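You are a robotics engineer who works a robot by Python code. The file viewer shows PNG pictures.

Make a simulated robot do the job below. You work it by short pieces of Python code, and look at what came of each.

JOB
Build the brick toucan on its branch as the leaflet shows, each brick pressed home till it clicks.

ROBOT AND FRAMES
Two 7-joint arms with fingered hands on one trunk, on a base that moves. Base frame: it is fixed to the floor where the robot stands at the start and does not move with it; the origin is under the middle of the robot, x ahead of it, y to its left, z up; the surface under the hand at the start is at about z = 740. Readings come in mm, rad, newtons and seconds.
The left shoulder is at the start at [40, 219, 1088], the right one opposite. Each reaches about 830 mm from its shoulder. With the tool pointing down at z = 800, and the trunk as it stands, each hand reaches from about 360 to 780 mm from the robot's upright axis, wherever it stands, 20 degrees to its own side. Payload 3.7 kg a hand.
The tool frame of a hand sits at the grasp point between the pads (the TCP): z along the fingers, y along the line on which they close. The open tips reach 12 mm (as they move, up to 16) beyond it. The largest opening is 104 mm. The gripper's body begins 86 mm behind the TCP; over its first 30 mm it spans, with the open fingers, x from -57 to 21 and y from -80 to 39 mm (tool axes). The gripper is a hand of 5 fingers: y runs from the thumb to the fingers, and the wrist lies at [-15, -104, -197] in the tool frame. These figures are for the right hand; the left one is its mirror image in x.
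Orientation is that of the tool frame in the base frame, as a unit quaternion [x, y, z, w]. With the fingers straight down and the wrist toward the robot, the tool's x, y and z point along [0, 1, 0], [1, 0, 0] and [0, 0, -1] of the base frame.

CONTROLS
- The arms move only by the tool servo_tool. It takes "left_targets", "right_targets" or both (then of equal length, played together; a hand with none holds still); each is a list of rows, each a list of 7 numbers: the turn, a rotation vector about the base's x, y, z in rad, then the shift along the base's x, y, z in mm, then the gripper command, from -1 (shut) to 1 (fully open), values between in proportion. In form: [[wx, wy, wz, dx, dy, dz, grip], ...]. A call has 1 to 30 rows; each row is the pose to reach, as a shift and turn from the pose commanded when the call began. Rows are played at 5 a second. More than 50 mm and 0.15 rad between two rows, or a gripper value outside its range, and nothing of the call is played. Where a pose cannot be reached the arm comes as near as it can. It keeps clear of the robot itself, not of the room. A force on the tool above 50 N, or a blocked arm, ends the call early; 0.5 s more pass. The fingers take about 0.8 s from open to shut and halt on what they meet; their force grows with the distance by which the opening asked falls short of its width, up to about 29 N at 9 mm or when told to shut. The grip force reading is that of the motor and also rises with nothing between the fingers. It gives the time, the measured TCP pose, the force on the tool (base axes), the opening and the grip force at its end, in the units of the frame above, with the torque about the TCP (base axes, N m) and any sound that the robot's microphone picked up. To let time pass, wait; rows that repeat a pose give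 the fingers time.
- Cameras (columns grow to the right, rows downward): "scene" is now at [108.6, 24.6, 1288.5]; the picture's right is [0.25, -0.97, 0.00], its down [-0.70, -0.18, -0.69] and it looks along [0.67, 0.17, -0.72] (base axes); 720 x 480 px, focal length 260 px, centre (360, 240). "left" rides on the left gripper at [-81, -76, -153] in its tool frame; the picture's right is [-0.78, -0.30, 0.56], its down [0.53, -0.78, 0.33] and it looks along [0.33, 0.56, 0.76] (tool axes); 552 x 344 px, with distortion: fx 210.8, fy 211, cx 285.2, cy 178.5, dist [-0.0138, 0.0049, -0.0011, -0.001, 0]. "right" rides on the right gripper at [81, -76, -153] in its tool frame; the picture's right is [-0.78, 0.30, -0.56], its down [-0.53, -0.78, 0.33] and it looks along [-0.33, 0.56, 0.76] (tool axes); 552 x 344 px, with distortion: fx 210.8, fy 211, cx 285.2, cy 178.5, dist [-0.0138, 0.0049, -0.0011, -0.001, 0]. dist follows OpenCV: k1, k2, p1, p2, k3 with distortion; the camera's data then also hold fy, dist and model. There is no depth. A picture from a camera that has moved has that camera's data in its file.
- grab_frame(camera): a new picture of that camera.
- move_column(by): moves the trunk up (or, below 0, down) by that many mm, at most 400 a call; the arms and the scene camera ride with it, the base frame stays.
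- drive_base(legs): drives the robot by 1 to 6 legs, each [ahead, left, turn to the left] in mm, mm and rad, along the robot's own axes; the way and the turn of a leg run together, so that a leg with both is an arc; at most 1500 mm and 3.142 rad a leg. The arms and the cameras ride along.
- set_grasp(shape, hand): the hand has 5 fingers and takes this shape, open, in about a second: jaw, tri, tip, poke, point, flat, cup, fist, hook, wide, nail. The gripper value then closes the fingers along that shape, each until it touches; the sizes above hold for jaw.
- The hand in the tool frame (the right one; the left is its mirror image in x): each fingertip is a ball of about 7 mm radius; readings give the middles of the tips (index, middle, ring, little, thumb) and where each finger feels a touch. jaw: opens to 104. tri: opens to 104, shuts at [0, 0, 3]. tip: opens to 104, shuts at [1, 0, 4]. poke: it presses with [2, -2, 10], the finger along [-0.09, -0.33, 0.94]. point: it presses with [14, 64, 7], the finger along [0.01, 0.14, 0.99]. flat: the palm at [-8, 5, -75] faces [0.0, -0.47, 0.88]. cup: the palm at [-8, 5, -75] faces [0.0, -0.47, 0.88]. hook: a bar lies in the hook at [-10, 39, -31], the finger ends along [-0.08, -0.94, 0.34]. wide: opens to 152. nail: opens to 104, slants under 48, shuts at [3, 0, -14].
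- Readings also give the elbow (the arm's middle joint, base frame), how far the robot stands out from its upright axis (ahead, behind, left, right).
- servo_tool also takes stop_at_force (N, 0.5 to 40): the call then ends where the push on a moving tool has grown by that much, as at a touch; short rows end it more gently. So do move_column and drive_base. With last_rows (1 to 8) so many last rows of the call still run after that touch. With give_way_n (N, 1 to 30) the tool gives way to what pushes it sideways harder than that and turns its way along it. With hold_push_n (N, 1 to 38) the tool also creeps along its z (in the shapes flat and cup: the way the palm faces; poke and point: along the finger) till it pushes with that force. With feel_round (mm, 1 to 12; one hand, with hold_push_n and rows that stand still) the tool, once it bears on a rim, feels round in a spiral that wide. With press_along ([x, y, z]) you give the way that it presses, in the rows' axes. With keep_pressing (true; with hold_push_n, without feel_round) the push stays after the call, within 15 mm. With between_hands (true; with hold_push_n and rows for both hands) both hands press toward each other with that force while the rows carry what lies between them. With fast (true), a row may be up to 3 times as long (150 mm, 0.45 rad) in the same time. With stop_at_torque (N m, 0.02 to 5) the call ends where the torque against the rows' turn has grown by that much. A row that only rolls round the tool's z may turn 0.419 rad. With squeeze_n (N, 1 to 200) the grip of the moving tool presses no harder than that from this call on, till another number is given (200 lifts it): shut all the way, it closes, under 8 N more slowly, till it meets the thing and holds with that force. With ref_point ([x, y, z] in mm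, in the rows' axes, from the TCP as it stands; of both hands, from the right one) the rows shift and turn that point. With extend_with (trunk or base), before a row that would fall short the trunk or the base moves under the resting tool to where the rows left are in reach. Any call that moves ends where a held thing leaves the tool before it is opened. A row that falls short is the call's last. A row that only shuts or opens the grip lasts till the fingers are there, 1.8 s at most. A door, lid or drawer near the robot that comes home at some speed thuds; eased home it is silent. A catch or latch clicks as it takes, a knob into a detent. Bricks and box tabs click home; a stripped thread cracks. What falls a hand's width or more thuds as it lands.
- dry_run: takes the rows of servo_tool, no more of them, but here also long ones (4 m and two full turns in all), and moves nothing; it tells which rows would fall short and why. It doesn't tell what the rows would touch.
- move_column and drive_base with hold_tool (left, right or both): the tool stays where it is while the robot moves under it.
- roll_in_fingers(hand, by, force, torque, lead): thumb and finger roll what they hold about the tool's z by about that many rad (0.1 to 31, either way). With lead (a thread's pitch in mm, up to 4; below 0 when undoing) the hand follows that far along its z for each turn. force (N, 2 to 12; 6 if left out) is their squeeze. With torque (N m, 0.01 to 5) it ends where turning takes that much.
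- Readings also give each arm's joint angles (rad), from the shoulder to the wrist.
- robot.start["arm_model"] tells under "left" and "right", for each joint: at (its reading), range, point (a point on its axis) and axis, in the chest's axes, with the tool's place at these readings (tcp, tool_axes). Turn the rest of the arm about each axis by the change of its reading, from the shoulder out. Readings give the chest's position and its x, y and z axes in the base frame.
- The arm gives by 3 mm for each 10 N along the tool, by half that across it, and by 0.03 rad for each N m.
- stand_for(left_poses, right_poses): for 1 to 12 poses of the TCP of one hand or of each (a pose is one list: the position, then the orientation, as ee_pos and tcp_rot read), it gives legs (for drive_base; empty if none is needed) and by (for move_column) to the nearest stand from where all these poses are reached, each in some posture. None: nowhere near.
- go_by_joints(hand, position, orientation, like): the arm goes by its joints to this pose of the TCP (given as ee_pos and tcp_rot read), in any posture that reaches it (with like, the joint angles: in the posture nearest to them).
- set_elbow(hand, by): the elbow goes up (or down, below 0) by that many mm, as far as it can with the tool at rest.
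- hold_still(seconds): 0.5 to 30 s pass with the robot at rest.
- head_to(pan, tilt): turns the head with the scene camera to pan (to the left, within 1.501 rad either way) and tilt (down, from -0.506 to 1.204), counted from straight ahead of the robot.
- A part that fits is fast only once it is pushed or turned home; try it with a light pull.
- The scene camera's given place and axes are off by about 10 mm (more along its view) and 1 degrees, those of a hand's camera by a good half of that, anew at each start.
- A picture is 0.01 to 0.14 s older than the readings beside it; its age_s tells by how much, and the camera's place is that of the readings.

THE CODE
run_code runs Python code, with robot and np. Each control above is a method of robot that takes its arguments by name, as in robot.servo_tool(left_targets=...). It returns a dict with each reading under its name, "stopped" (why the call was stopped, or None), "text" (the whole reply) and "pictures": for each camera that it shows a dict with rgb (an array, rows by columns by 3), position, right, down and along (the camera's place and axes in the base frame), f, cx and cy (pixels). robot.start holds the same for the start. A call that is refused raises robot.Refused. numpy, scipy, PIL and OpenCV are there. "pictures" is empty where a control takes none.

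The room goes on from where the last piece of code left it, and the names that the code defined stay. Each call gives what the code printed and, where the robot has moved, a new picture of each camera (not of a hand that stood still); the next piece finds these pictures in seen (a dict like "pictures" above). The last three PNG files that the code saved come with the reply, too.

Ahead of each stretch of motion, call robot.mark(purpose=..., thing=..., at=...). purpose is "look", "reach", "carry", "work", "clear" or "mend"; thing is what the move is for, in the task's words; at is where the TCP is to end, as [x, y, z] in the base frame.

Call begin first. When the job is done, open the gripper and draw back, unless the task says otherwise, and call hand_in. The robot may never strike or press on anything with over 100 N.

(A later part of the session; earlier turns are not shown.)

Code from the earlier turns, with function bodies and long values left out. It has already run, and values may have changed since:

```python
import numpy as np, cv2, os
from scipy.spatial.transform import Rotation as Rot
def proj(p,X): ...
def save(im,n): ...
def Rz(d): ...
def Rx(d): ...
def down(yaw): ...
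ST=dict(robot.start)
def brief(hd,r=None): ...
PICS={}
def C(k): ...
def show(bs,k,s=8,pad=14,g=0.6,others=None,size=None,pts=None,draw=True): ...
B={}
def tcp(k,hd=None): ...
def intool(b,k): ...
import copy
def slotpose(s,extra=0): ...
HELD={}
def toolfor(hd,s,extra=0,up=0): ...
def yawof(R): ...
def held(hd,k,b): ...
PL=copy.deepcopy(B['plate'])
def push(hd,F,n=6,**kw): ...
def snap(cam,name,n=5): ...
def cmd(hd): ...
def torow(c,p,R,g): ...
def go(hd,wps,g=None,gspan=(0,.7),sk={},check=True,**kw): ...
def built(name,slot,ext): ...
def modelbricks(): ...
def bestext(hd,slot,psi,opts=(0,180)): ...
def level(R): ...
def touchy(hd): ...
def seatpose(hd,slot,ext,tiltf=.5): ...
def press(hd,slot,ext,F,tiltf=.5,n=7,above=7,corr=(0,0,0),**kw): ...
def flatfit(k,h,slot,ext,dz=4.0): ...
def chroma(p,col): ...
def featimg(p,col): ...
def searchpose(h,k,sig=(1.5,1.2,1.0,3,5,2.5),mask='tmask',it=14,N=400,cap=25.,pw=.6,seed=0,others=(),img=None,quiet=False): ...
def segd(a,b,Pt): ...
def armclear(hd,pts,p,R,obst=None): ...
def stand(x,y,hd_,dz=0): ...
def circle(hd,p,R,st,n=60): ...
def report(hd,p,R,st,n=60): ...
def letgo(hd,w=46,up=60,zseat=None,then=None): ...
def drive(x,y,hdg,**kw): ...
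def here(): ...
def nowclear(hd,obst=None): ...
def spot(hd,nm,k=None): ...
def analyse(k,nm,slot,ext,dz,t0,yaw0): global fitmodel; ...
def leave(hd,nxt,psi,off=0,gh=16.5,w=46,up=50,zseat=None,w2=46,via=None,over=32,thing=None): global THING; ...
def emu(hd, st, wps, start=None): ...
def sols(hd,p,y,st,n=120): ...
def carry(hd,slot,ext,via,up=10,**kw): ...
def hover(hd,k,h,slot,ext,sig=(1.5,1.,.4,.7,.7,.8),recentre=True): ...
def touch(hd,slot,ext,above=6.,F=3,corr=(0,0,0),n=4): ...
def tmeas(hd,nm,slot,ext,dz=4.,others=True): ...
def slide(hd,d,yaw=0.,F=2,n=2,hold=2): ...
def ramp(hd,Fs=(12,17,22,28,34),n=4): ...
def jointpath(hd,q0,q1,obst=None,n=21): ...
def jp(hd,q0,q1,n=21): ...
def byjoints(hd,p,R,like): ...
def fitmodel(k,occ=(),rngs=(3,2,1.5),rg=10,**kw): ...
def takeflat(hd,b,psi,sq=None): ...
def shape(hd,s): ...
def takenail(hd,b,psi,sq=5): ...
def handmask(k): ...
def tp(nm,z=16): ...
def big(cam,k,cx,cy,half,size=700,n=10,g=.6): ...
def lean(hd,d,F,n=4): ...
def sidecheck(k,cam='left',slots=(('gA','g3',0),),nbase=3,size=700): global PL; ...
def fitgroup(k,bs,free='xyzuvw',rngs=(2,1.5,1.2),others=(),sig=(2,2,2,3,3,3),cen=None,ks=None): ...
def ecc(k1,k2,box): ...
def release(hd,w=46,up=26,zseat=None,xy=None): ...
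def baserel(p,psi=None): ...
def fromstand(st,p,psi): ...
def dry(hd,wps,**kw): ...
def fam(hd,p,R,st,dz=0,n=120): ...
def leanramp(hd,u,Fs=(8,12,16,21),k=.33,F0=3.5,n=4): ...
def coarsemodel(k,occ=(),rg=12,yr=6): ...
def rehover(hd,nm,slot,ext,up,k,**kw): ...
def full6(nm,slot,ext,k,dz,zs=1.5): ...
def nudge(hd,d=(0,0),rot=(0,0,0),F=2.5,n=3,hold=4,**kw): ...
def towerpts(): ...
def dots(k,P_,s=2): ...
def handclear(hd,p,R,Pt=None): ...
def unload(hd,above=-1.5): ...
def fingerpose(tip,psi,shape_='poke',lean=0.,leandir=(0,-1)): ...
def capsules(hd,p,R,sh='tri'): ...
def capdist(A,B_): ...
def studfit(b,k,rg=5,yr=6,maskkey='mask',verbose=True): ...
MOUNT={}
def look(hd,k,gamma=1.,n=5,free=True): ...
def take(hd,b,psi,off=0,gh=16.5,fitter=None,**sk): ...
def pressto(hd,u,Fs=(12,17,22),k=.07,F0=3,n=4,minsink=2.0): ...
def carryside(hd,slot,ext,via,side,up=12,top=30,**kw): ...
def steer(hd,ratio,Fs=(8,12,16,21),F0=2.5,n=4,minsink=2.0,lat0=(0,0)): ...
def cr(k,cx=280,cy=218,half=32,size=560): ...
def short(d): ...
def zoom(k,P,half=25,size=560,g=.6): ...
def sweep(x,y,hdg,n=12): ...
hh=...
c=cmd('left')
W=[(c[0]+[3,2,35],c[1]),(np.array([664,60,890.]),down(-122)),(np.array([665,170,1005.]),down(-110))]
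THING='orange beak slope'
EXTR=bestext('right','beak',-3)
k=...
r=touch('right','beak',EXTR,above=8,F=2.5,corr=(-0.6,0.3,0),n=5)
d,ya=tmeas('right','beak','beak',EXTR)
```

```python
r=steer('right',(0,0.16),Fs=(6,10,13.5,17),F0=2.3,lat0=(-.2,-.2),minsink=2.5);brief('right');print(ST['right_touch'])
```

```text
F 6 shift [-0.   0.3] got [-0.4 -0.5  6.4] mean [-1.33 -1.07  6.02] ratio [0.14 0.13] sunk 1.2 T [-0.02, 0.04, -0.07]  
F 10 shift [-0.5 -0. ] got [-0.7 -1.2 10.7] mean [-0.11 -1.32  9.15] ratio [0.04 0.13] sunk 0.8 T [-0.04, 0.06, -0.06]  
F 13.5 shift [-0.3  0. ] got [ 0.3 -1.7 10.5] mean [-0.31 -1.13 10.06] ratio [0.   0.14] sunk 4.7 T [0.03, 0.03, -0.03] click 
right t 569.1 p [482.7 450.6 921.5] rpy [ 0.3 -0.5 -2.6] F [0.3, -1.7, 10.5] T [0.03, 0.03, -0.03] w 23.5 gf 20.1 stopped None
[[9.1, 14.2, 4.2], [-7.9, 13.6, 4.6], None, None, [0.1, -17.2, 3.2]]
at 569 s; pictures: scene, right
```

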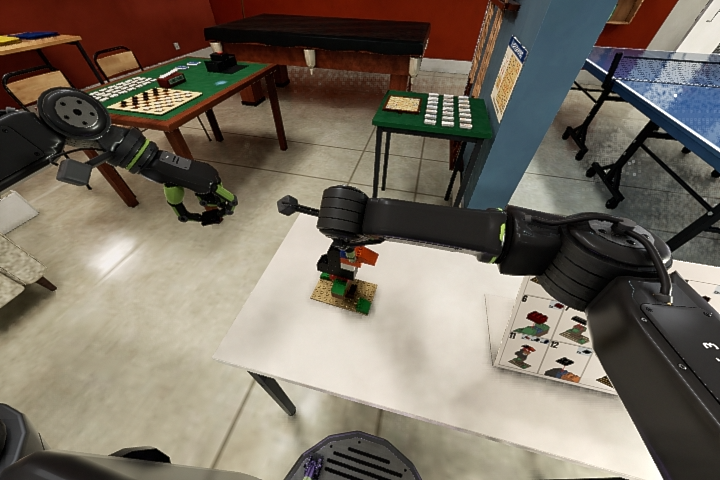

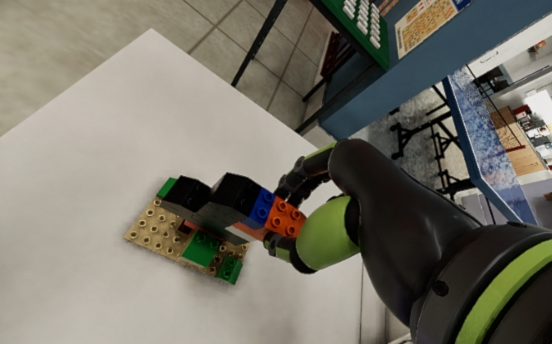

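```python
d,ya=tmeas('right','beak','beak',EXTR,dz=0.);built('beak','beak',EXTR);TP=towerpts()
def camat(hd,p,R):
    M=R@MOUNT[hd][1];c0=dict(PICS['o_beak' if hd=='right' else 'o_ks2']);c0.update(position=p+R@MOUNT[hd][0],right=M[:,0],down=M[:,1],along=M[:,2]);PICS['_v']=c0;return C('_v')
for p,y in [((385,250,905),-5),((400,290,900),20),((400,290,880),35),((420,290,860),40),((400,270,900),30),((420,300,880),45)]:
    p=np.array(p,float);R=down(y);uv=proj(camat('right',p,R),TP)
    print(p,y,uv.min(0).round(),uv.max(0).round(),short(dry('right',[(np.array([482,450,975.]),down(-2)),(np.array([445,350,950.]),down(y/2)),(p,R)]))[:90],handclear('right',p,R),handclear('right',p,R,TP),(p+R@MOUNT['right'][0]).round())
```

```text
coarse [0.0, -1.0, 0.0] model [481.2 481.8 737.7] [-0.12, 0.55, -92.93] n 1430 med 0.11 sd [0.1  0.08 0.34 0.04 0.05 0.06 0.05]
t39_beak off [0.35 0.55] [0.24 0.45] yaw -0.9 0.2 tcp over seat 17.7 beak in tool [-18.2  -2.8  17.7] rot [ -0.6   0.2 179.8]
[385. 250. 905.] -5 [-46. -90.] [178. 162.] ok 122 142 [ 315.  337. 1058.]
[400. 290. 900.] 20 [147. -11.] [271. 166.] ok 139 84 [ 300.  340. 1053.]
[400. 290. 880.] 35 [192.  -8.] [309. 157.] ok 137 75 [ 291.  312. 1033.]
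[420. 290. 860.] 40 [194. -25.] [319. 154.] ok 131 69 [ 309.  302. 1013.]
[400. 270. 900.] 30 [168. -14.] [280. 152.] ok 123 98 [ 293.  301. 1053.]
[420. 300. 880.] 45 [206.  12.] [317. 165.] ok 142 56 [ 308.  303. 1033.]
at 569 s; pictures: scene, a.png
```

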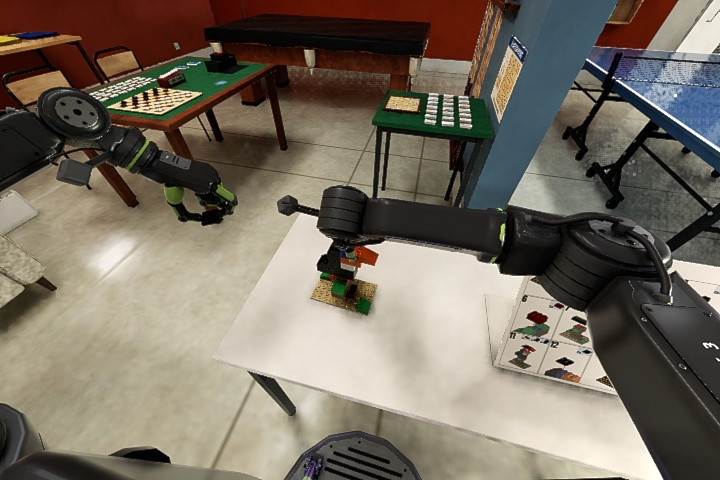

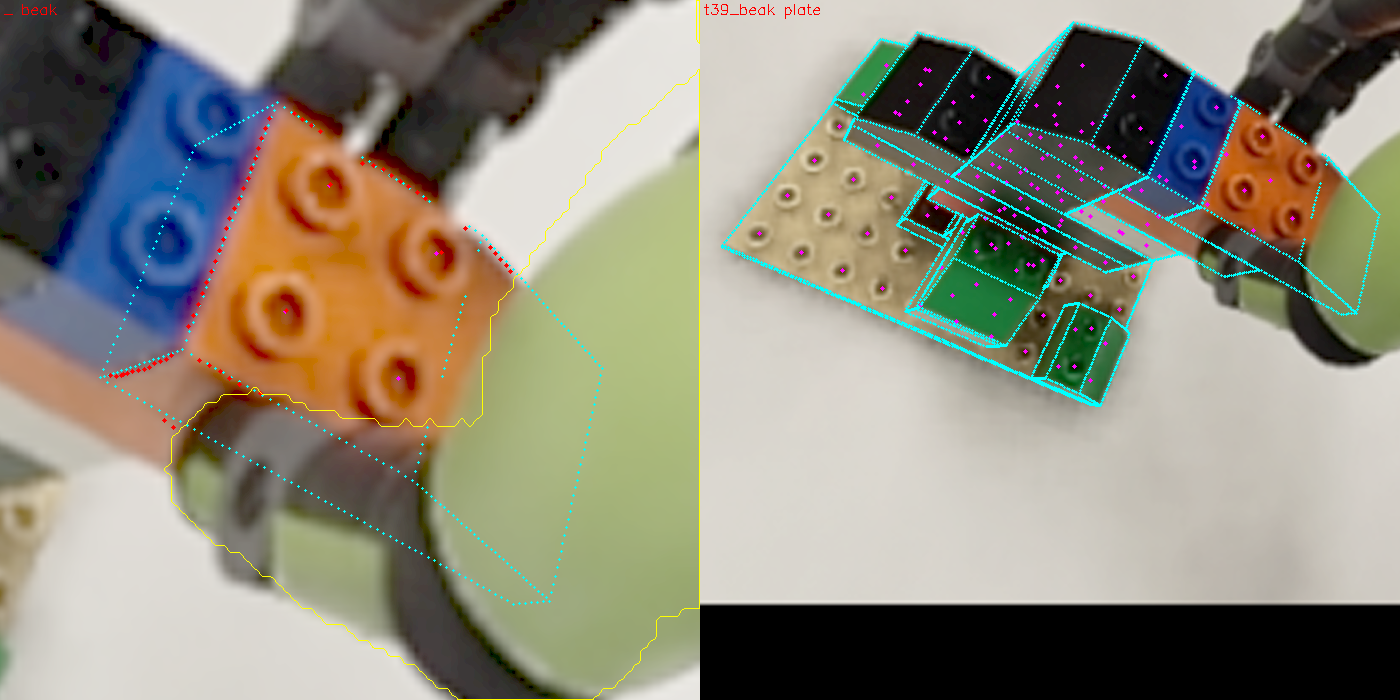

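```python
pr=(np.array([395,280,915.]),down(40));uv=proj(camat('right',*pr),TP);print(uv.min(0),uv.max(0),handclear('right',*pr,TP))
r=letgo('right',46,52,zseat=923.7,then=[(np.array([440,345,962.]),down(15)),pr])
nowclear('right',TP)
snap('right','r_beak',12);save(zoom('r_beak',[480,470,850],95,950),'a.png')
```

```text
[199.56110293  22.62965489] [298.24034033 159.61671787] 90
right t 573.6 p [395.1 279.9 915.9] rpy [ 0.4 -0.1 40.2] F [0.5, 0.5, -0.6] T [-0.02, -0.01, 0.02] w 46.9 gf 0.0 stopped None
    left_touch: [[1.0, 14.9, -9.4], -, -, -, [1.7, -17.3, -6.6]]
elbow [286.0, -92.1, 1136.0] {'up': 488, 'fore': 270, 'wrist': 215, 'hand': 90, 'cam': 248} [ 1.463  0.745 -1.653  2.255 -2.25   1.08  -2.173]
at 574 s; pictures: scene, right, a.png
```

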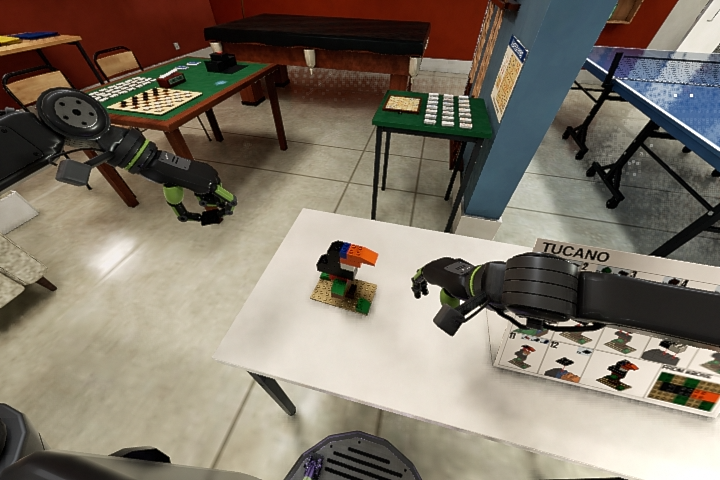

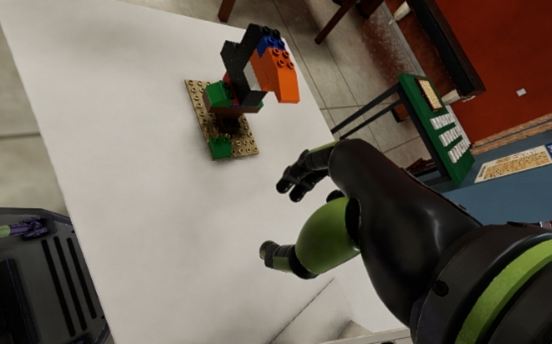

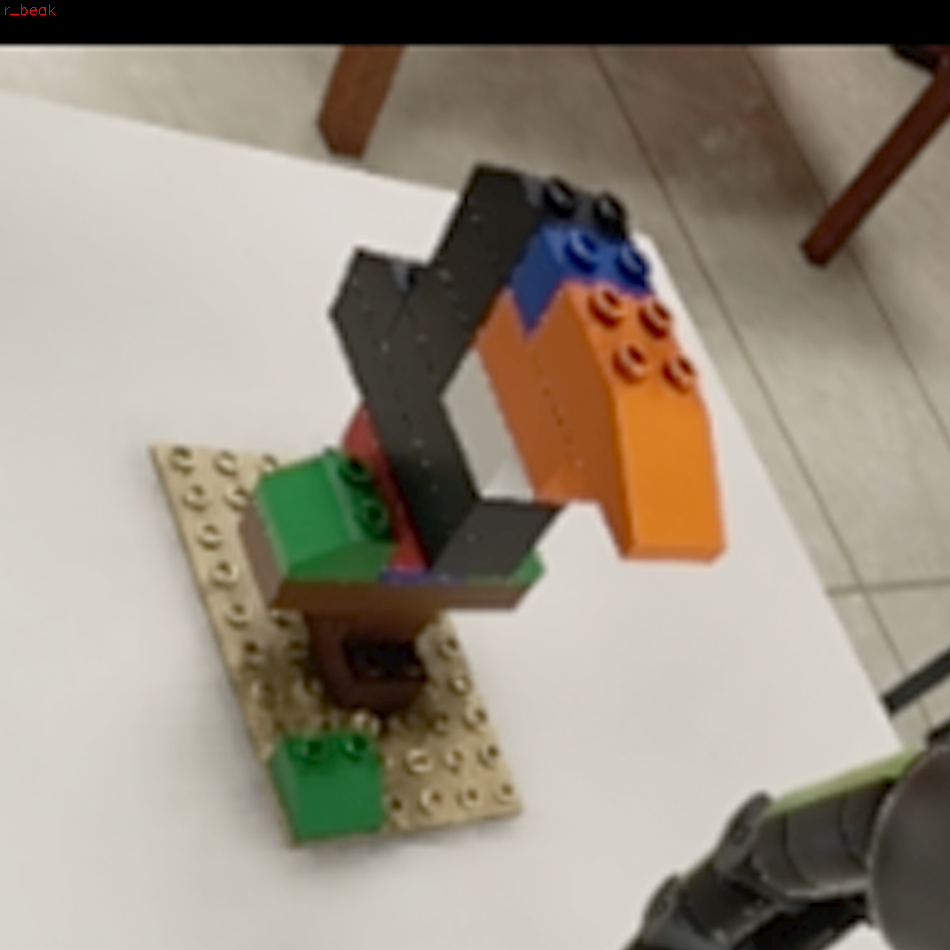

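```python
THING='black 2x2 plate'
k='l_kp';look('left',k,n=8);hh=searchpose(held('left',k,B['kp']),k,(1.5,1.5,.7,3,5,2.5));HELD['left']=intool(hh,k)
EXTL=bestext('left','kp',-3,(0,90,180,270));print(EXTL,toolfor('left','kp',EXTL)[0],yawof(toolfor('left','kp',EXTL)[1]))
r=carry('left','kp',EXTL,[(np.array([465,600,985.]),down(-25))],up=12,top=28,vmax=32,acc=9)
if r is not None:
    k='o_kp';look('left',k,n=8);h=hover('left',k,B['kp'],'kp',EXTL,sig=(1.2,1.2,.5,2,4,2),recentre=False)
    snap('right','r_okp',12);save(zoom('r_okp',[482,480,925],30,700),'b.png')
```

```text
read-cmd [ 0.6 -1.3  0.8] [-0.22 -0.06  0.12]
search [ 1.9 -0.   0.5 -2.   5.5  2.1] score [216.2] from [186.2] kp in tool [-0.4 -1.1 -4.4] rot [   1.5   10.2 -179. ]
0 [482.47268396 479.58254691 918.81714441] [-9.68  1.49 -3.9 ]
left t 577.5 p [482.9 482.  934. ] rpy [-0.2 -0.1 -3.8] F [-0.1, -0.4, 0.5] T [-0.01, -0.01, 0.01] w 26.4 gf 4.9 stopped None
    left_touch: [[-0.5, 14.4, -8.4], -, -, -, [3.1, -16.6, -7.9]]
read-cmd [1.  1.2 0.3] [-0.25 -0.07  0.1 ]
search [ 0.   0.   0.2  0.8 -0.8  2.6] score [176.5] from [165.9] kp in tool [-0.4 -1.  -4.2] rot [  0.8   9.4 178.2]
kp [480.9 480.5 938. ] rpy [  0.8   9.4 -96.3] n 73 med 0.18 bias -0.51 sd [0.21 0.19 0.57]
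kp in tool [-0.4 -1.  -4.2] rot [  0.8   9.4 177.6]
coarse [1.0, -1.0, 0.0] model [482.6 481.4 738.8] [0.0, 0.14, -93.21] n 1288 med 0.09 sd [0.1  0.13 0.31 0.05 0.05 0.07 0.06]
  off slot: world [-1.7 -0.5 13.6] rot [ 9.2 -1.3 -2.9]
at 577 s; pictures: scene, left, a.png, b.png
```

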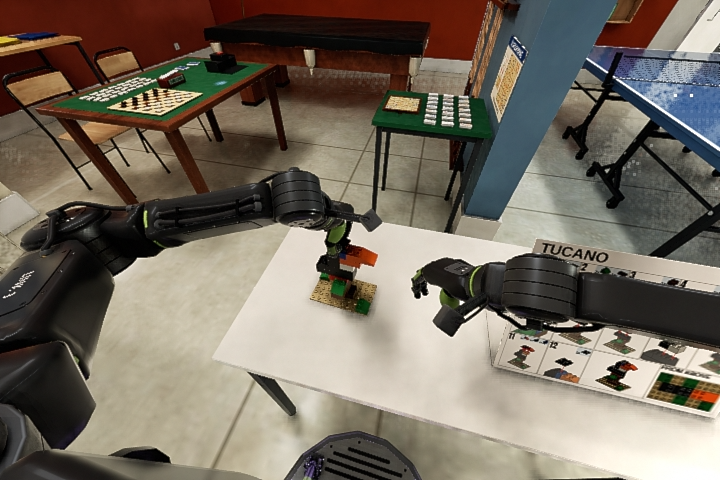

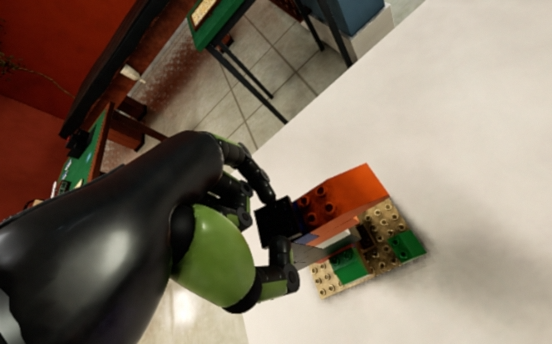

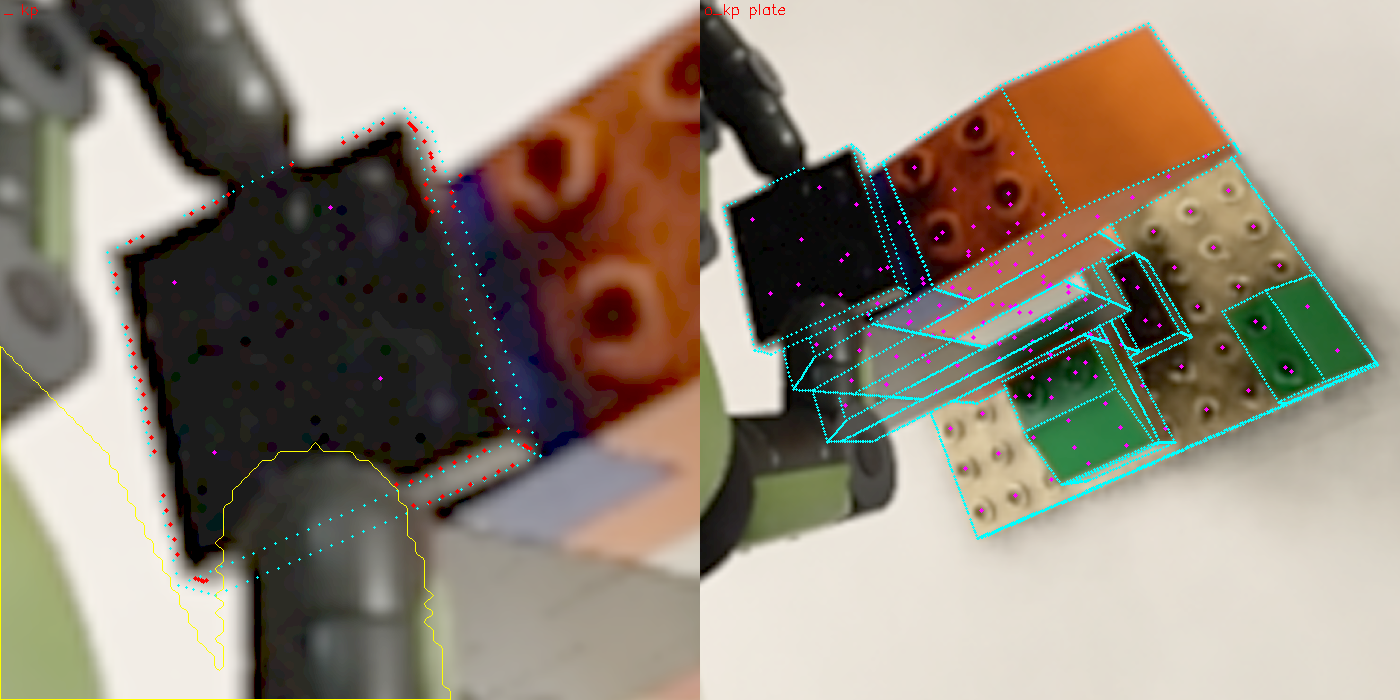

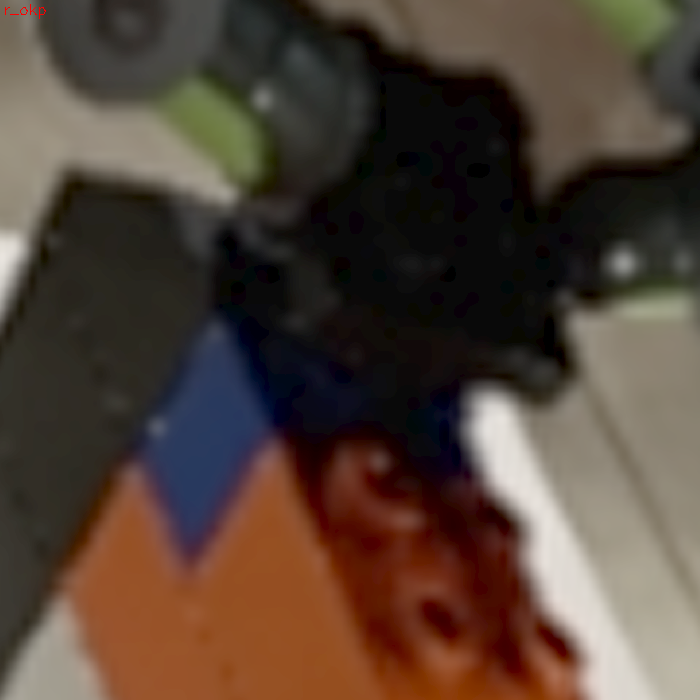

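```python
top_=np.hstack([cr(kk,280,222,36) for kk in ['h_kp','l_kp','o_kp']])
keep=(PL.R.copy(),PL.t.copy())
handmask('r_okp');fitmodel('r_okp',[h],rg=6)
Rw2,tw2=slotpose('kp',EXTL);PLr=(PL.R.copy(),PL.t.copy());PL.R,PL.t=keep;Rw,tw=slotpose('kp',EXTL)
g=copy.deepcopy(h);g.R=Rw2@Rw.T@h.R;g.t=tw2+Rw2@Rw.T@(h.t-tw)
g0=copy.deepcopy(g);g0.R=Rw2.copy()
PL.R,PL.t=PLr;mb=modelbricks();PL.R,PL.t=keep
bot=np.hstack([show([g],'r_okp',size=560,pad=10,g=.4),show([g0],'r_okp',size=560,pad=10,g=.4),show([g],'r_okp',size=560,pad=10,g=.4,draw=False)])
save(np.vstack([top_,bot]),'a.png')
```

```text
coarse [-3.0, -1.0, 0.0] model [480.3 482.5 738.5] [-0.53, 0.19, -93.04] n 1559 med 0.12 sd [0.21 0.25 0.32 0.06 0.08 0.09 0.05]
at 577 s; pictures: a.png
```

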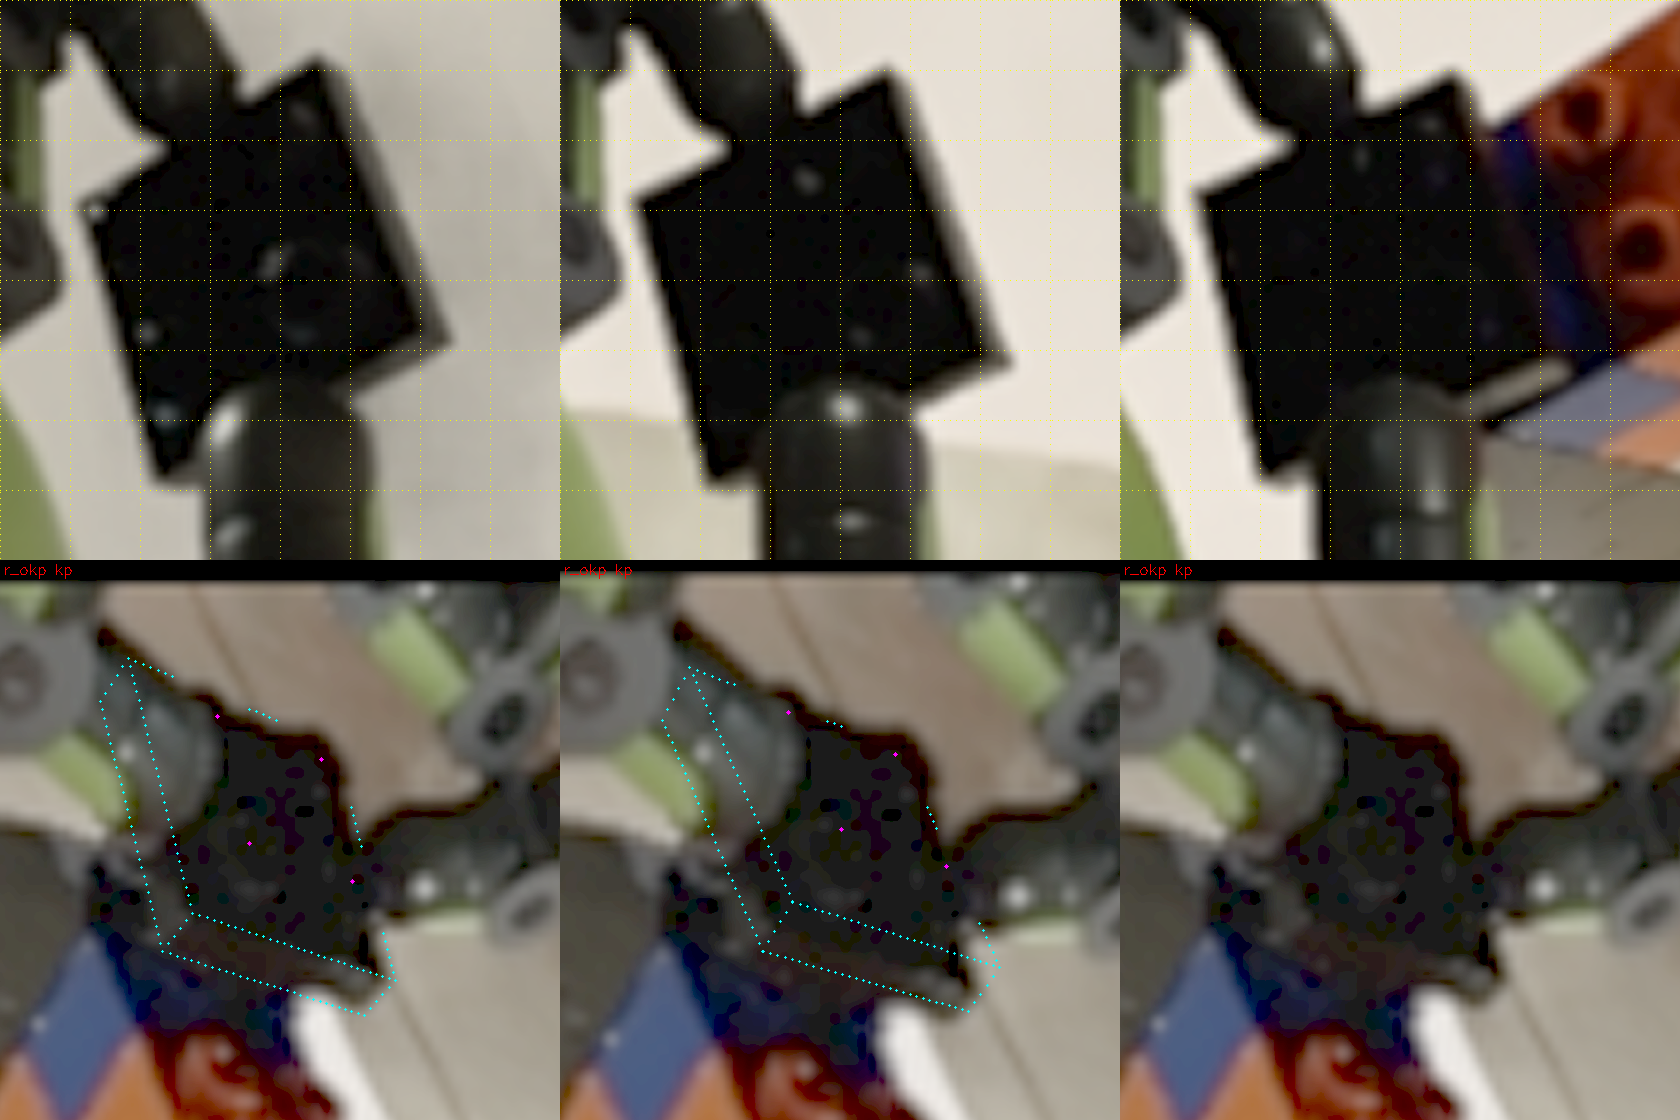

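```python
Rt,tt=HELD['left'];ya0=Rot.from_matrix(Rt@np.diag([1,-1,-1.])).as_euler('xyz',degrees=True);print(ya0)
Rw,tw=slotpose('kp',EXTL);tp_,TR=tcp('o_kp');Rl=Rz(PL.yaw-2.4)
HELD['left']=(TR.T@Rl,np.array([-1.0,-1.0,-4.4]))
r=touch('left','kp',EXTL,above=9.5,F=2,corr=(-0.4,-0.4,0),n=7)
k='t_kp';look('left',k,free=False,n=8);h=copy.deepcopy(B['kp']);Rw,tw=slotpose('kp',EXTL);h.R=Rw;h.t=tw+[0,0,4];fitmodel(k,[h],rngs=(4,2.5,1.5))
g=full6('kp','kp',EXTL,k,4.)
snap('right','r_tkp',12);save(zoom('r_tkp',[482,480,925],30,700,.45),'b.png')
```

```text
[   0.7532482    -9.43818423 -177.89046118]
seat [483.2 481.6 920. ] [ 0.    0.   -1.48]
left t 578.3 p [483.8 481.  929.7] rpy [ 0.3  0.2 -1.5] F [0.0, -0.8, 0.1] T [-0.01, -0.03, -0.01] w 25.5 gf 5.4 stopped None
    left_touch: [[0.2, 14.8, -9.1], -, -, -, [1.5, -15.8, -8.0]]
left t 580.0 p [484.9 480.9 924.7] rpy [ 0.2  0.1 -1.5] F [-1.0, -0.2, 1.5] T [-0.03, -0.02, -0.03] w 25.6 gf 4.4 stopped None
    left_touch: [[0.3, 15.6, -9.3], -, -, -, [0.8, -16.3, -8.3]]
above seat 4.7
coarse [1.0, -1.0, 0.0] model [483.9 480.9 738.6] [0.15, 0.14, -92.96] n 1328 med 0.09 sd [0.09 0.14 0.29 0.05 0.05 0.06 0.06]
search [ 0.2  1.2  0.2  1.7  1.3 -1.7] score [127.9] from [108.9] kp in tool [-0.4 -0.  -3.3] rot [  -1.5    1.1 -179.8]
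  off slot: world [1.5 0.1 3.7] rot [1.3 1.7 1.7]
kp [484.7 480.3 928. ] rpy [ -0.9   0.8 -91.3] n 55 med 0.09 bias -0.36 sd [0.2  0.16 1.45 1.17 0.82]
  off slot: world [ 1.3 -0.1  3.7] rot [0.8 1.  1.7]
bottom corners (col,row,up) [[-15.4, -15.0, 4.2], [16.4, -14.1, 3.8], [16.5, -14.0, 10.2], [-15.3, -14.9, 10.6], [-16.3, 16.8, 3.6], [15.5, 17.7, 3.2], [15.5, 17.8, 9.6], [-16.2, 16.9, 10.0]]
at 580 s; pictures: scene, left, a.png, b.png
```

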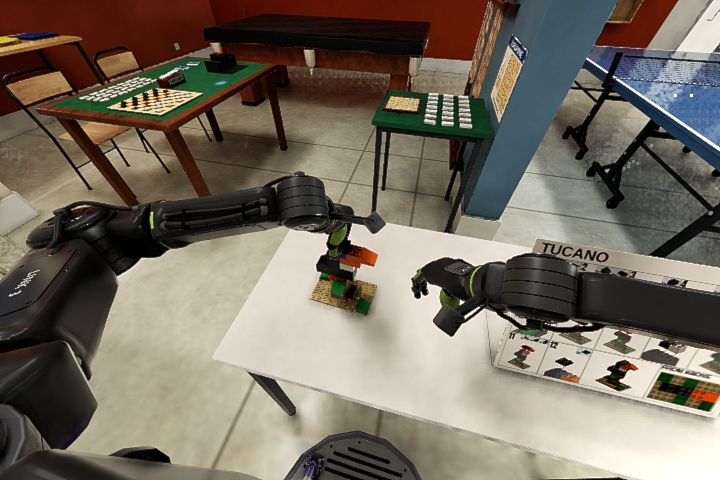

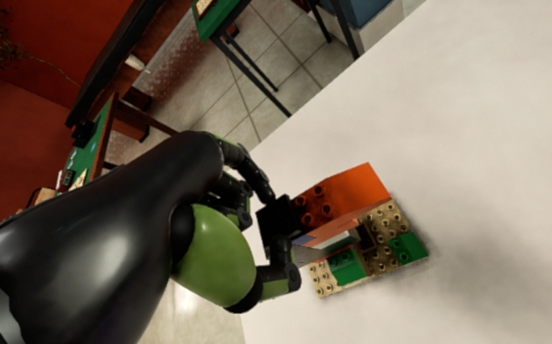

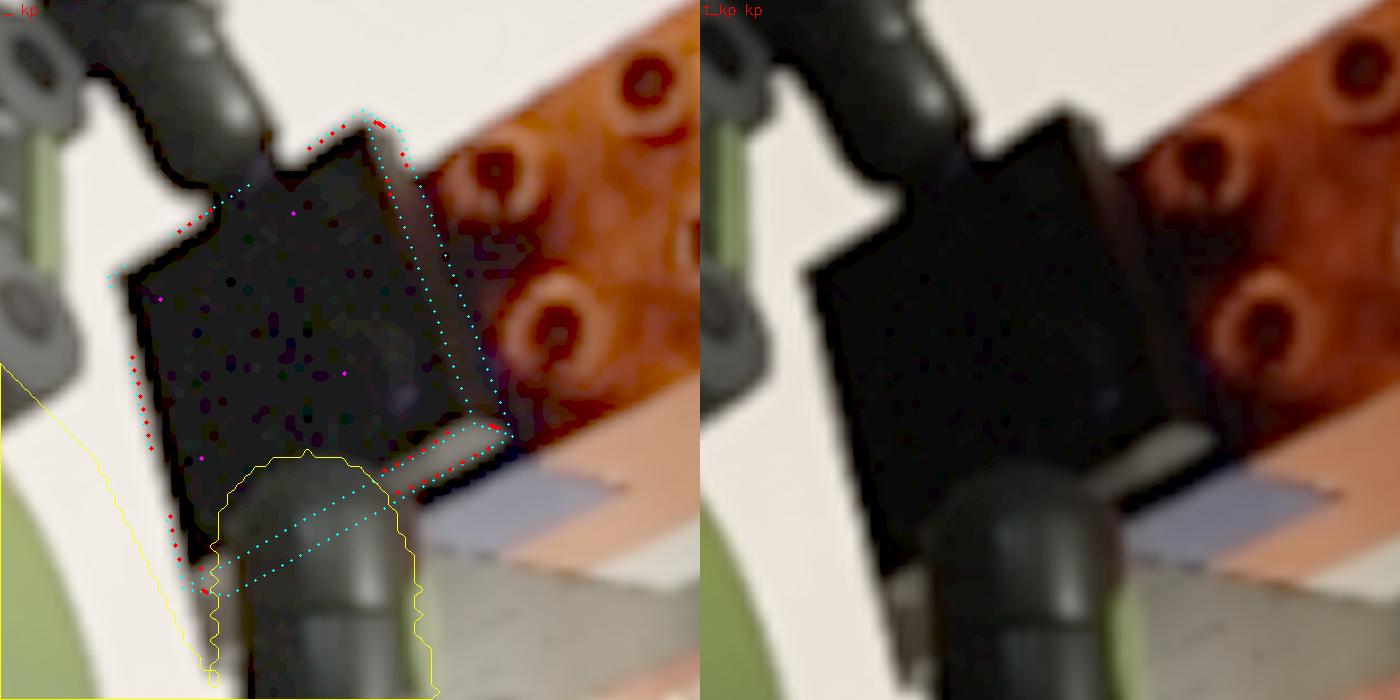

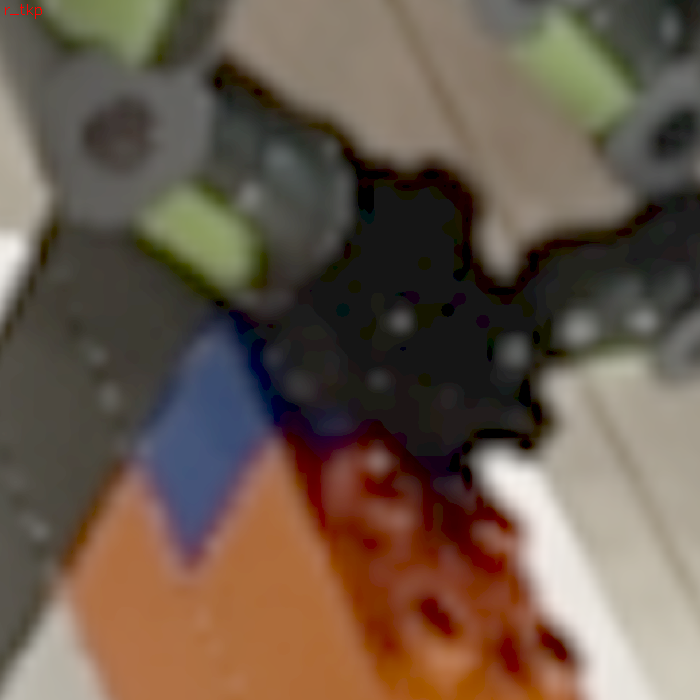

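```python
r=slide('left',(-1.9,-0.1),-1.3,F=2,n=2,hold=3)
k='t2_kp';look('left',k,free=False,n=8);h=copy.deepcopy(B['kp']);Rw,tw=slotpose('kp',EXTL);h.R=Rw;h.t=tw+[0,0,4];fitmodel(k,[h],rngs=(4,2.5,1.5))
g=full6('kp','kp',EXTL,k,3.6,zs=.6)
snap('right','r_t2kp',12);save(zoom('r_t2kp',[482,480,925],30,700,.45),'b.png');print(ST['left_touch'])
```

```text
left t 581.2 p [482.3 482.3 924.4] rpy [ 0.2  0.1 -2.5] F [-0.3, 0.0, 2.6] T [-0.06, 0.03, 0.05] w 26.3 gf 4.9 stopped None
coarse [-2.0, 1.0, 0.0] model [483.  482.4 739.4] [0.37, 0.25, -93.36] n 1299 med 0.09 sd [0.09 0.14 0.23 0.05 0.04 0.07 0.06]
search [0.2 0.1 0.3 1.2 0.6 0.2] score [123.4] from [121.3] kp in tool [-0.5 -0.2 -3.8] rot [ -0.8   0.6 179. ]
  off slot: world [0.3 0.1 3.2] rot [ 0.6  1.2 -0.2]
kp [481.9 481.8 928.2] rpy [ -0.7   1.7 -93.1] n 55 med 0.07 bias -0.56 sd [0.19 0.16 1.33 1.   0.65]
  off slot: world [0.1 0.1 3.2] rot [1.5 0.9 0.2]
bottom corners (col,row,up) [[-15.9, -15.8, 3.9], [15.9, -15.7, 3.1], [16.0, -15.6, 9.5], [-15.8, -15.7, 10.3], [-16.1, 16.0, 3.3], [15.7, 16.1, 2.5], [15.9, 16.2, 8.9], [-15.9, 16.1, 9.7]]
[[0.1, 15.0, -8.5], None, None, None, [1.3, -15.7, -7.8]]
at 581 s; pictures: scene, a.png, b.png
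```

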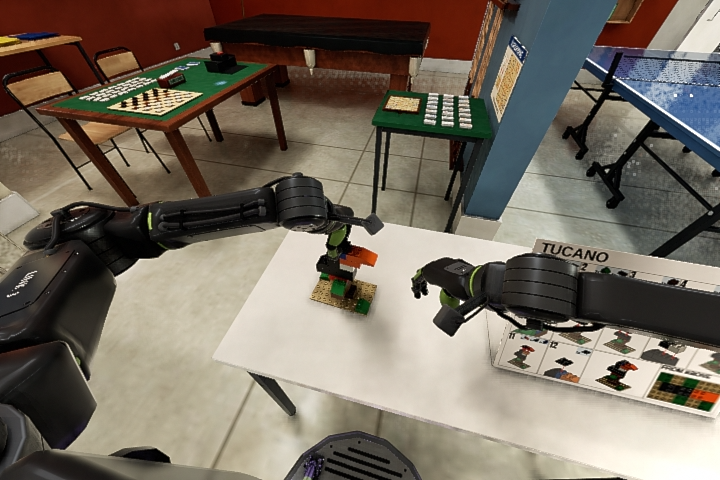

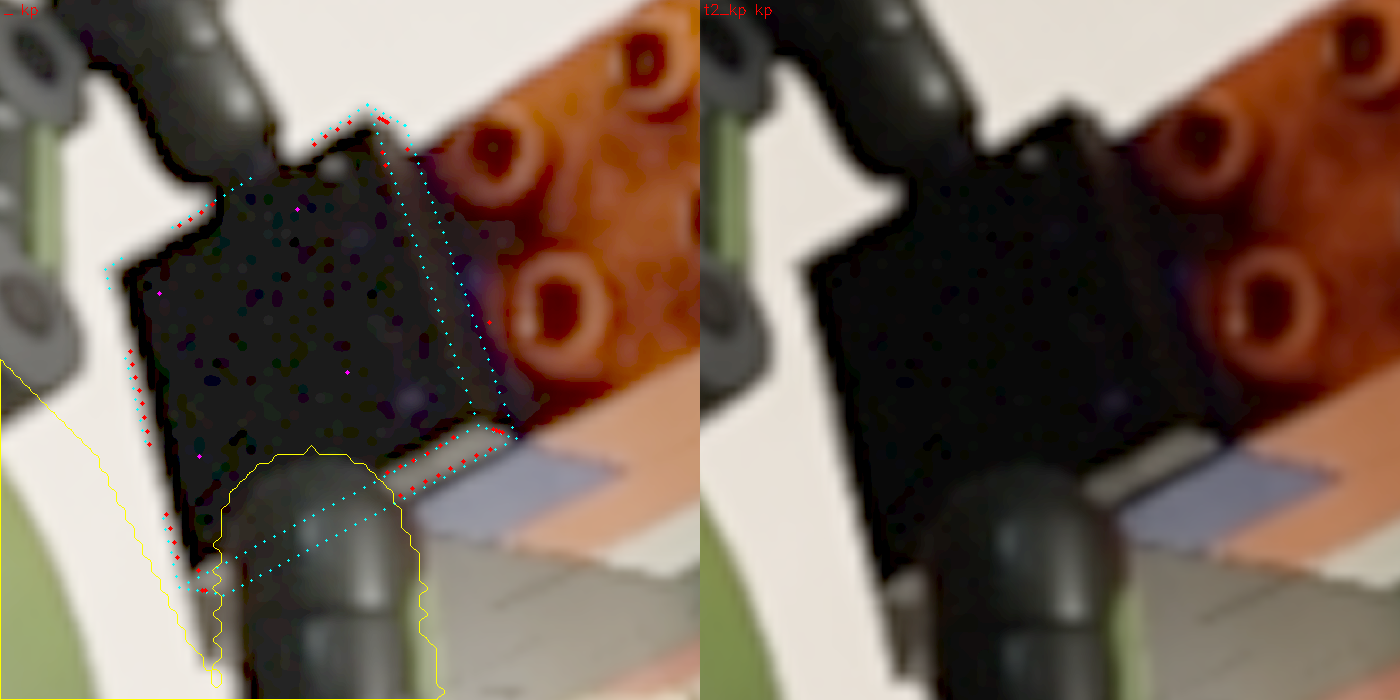

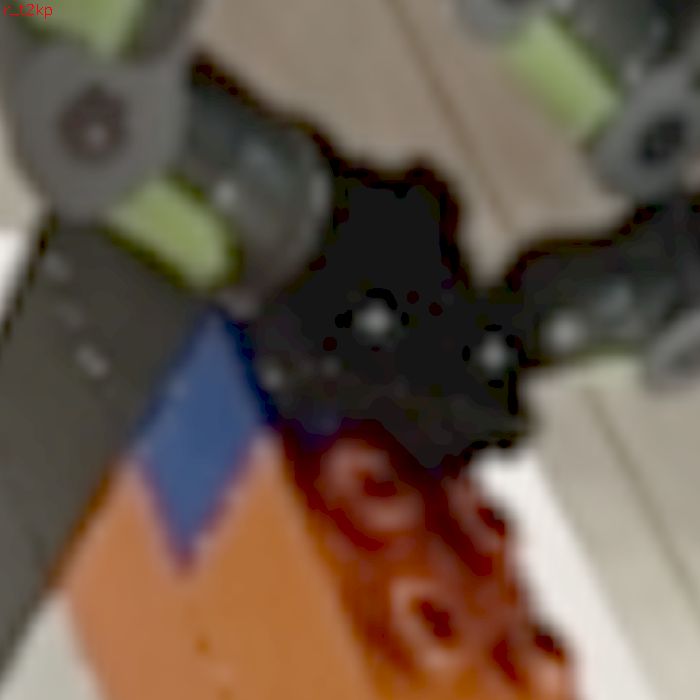

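```python
r=push('left',5,4,squeeze_n=14);f=np.array(ST['left_force'])
if 'heard' not in r and not r['stopped']:
    r=steer('left',(0,0),Fs=(9,13,17),F0=5,lat0=-f[:2]*.6,minsink=1.8);brief('left');print(ST['left_touch'],ST['left_fingertips'])
```

```text
left t 582.2 p [482.6 482.1 924.1] rpy [ 0.1 -0.1 -2.5] F [-0.7, 0.7, 5.1] T [0.01, -0.02, 0.04] w 25.6 gf 14.0 stopped None
    left_touch: [[0.8, 15.1, -8.1], -, -, -, [2.4, -16.4, -8.1]]
F 9 shift [-0.3  0.5] got [ 0.5 -0.1  8.1] mean [-0.04  0.32  8.3 ] ratio [-0.03 -0.01] sunk 1.4 T [0.02, 0.01, -0.01]  
F 13 shift [0.  0.3] got [ 1.1  0.2 10.6] mean [ 0.14 -0.04  9.9 ] ratio [-0.06 -0.01] sunk 3.2 T [0.0, 0.0, -0.01]  
F 17 shift [0.2 0.3] got [-0.1  1.2 15.2] mean [-0.39  0.34 13.61] ratio [ 0.02 -0.05] sunk 8.1 T [0.03, -0.06, 0.03] click 
left t 585.7 p [484.4 482.3 916. ] rpy [ 0.1 -0.4 -2.4] F [-0.1, 1.2, 15.2] T [0.03, -0.06, 0.03] w 26.5 gf 14.2 stopped None
[[0.3, 14.9, -9.7], None, None, None, [0.1, -16.0, -12.3]] [[-1.7, 19.7, -14.1], [8.7, -3.0, -58.5], [25.3, -3.8, -65.0], [37.4, -5.9, -69.8], [-1.5, -21.4, -15.7]]
at 586 s; pictures: scene, left
```

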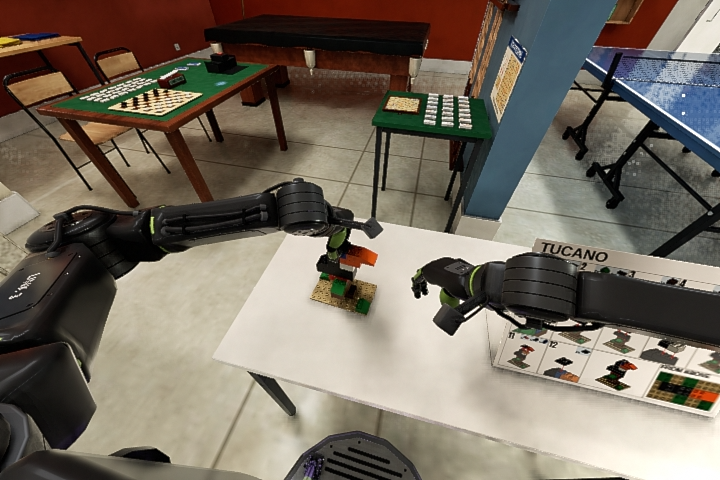

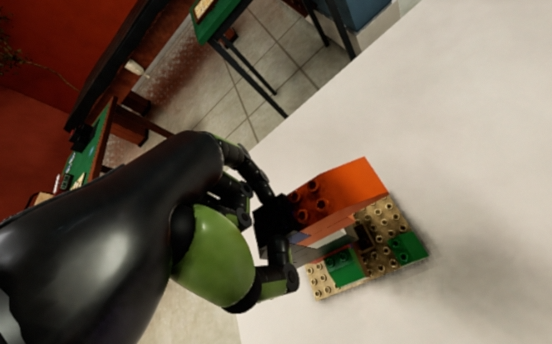

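```python
k='t3_kp';look('left',k,free=False,n=10);h=copy.deepcopy(B['kp']);Rw,tw=slotpose('kp',EXTL);h.R=Rw;h.t=tw.copy();fitmodel(k,[h],rngs=(4,2.5,1.5))
g=full6('kp','kp',EXTL,k,0.,zs=1.2)
snap('right','r_t3kp',12);save(zoom('r_t3kp',[482,480,925],30,700,.45),'b.png')
```

```text
coarse [0.0, -1.0, 0.0] model [483.3 482.2 738.2] [-0.07, 0.14, -93.33] n 1246 med 0.09 sd [0.09 0.13 0.23 0.05 0.04 0.07 0.06]
search [ 1.1 -1.2 -1.8  1.6 10.  -3.7] score [111.2] from [104.1] kp in tool [-1.3 -1.6 -9.4] rot [  -1.9   10.1 -177.3]
  off slot: world [-0.9 -0.7  1.5] rot [10.1  0.8  3.8]
kp [482.4 481.5 925.3] rpy [ -3.   10.6 -88.2] n 62 med 0.16 bias -0.0 sd [0.21 0.22 1.91 1.13 0.99]
  off slot: world [-1.1 -0.3  1.5] rot [10.6  2.3  5.6]
bottom corners (col,row,up) [[-13.7, -18.3, 5.2], [17.5, -15.5, -0.6], [18.6, -15.0, 5.7], [-16.8, 13.4, 3.6], [14.3, 16.1, -2.2], [15.5, 16.6, 4.1]]
at 586 s; pictures: a.png, b.png
```

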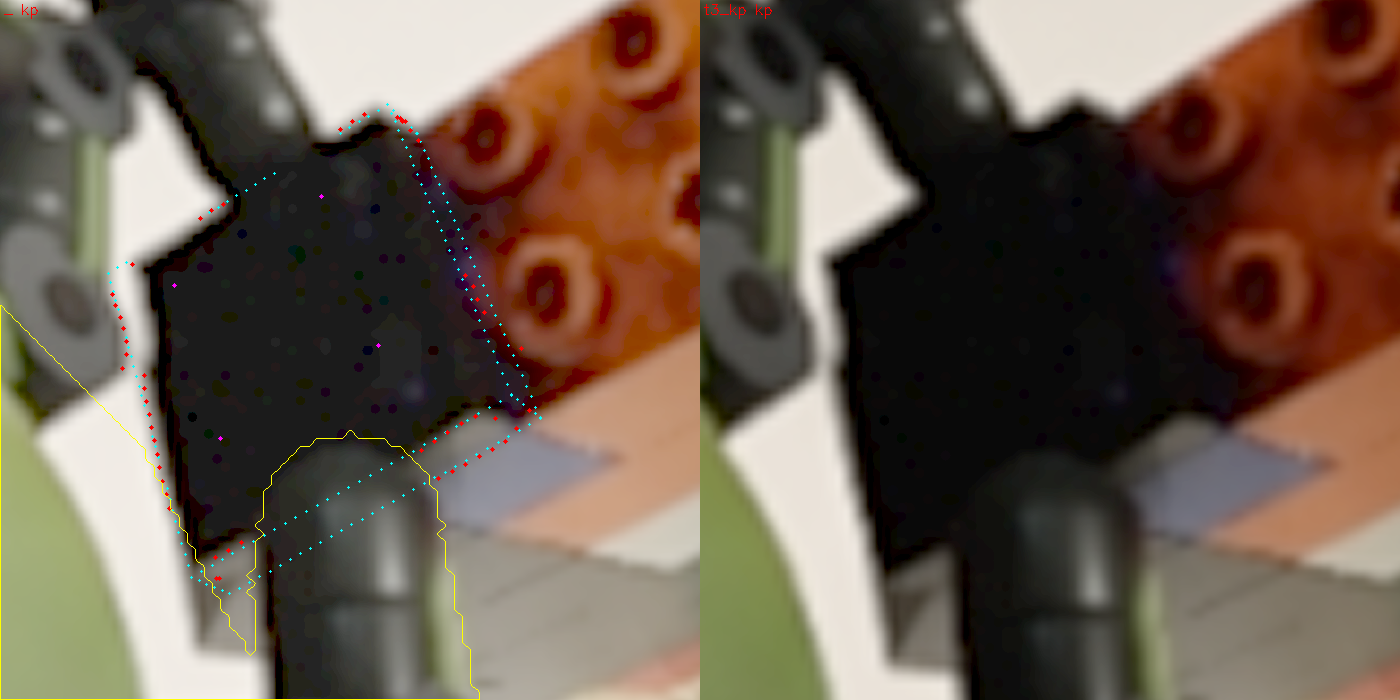

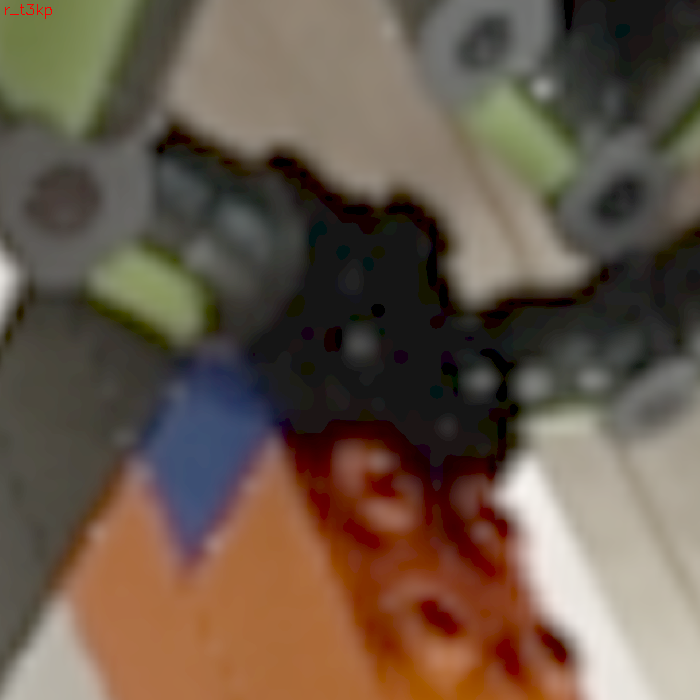

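```python
g=copy.deepcopy(B['kp']);g.R,g.t=slotpose('kp',EXTL)
save(np.hstack([show([g],'t3_kp',size=700,pad=12,g=.5),show([g],'t3_kp',size=700,pad=12,g=.5,draw=False)]),'a.png')
pl_=(np.array([470,640,975.]),down(-45));uv=proj(camat('left',*pl_),TP);print(uv.min(0),uv.max(0))
for p,y in [((470,640,975),-45),((500,620,960),-60),((540,620,950),-80),((560,600,960),-90),((600,600,950),-110),((470,620,1000),-40)]:
    p=np.array(p,float);R=down(y);uv=proj(camat('left',p,R),TP)
    print(p,y,uv.min(0).round(),uv.max(0).round(),short(dry('left',[(np.array([484,482,975.]),down(-2)),(np.array([490,560,985.]),down(y/2)),(p,R)]))[:90],handclear('left',p,R,TP),(p+R@MOUNT['left'][0]).round())
```

```text
[329.02266241  42.95495824] [423.01705987 197.57603162]
[470. 640. 975.] -45 [329.  43.] [423. 198.] ok 110 [ 359.  637. 1128.]
[500. 620. 960.] -60 [316.  50.] [402. 210.] ok 83 [ 392.  646. 1113.]
[540. 620. 950.] -80 [300.  49.] [391. 208.] ok 85 [ 447.  681. 1103.]
[560. 600. 960.] -90 [297.  65.] [392. 216.] ok 83 [ 479.  676. 1113.]
[600. 600. 950.] -110 [269.  65.] [379. 197.] row 3 (row 3: the arm is stretched; short by 8.0 mm and 0.052 rad; no clear posture reache 101 [ 550.  699. 1103.]
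[ 470.  620. 1000.] -40 [339.  71.] [433. 211.] ok 111 [ 360.  607. 1153.]
at 586 s; pictures: scene, a.png
```

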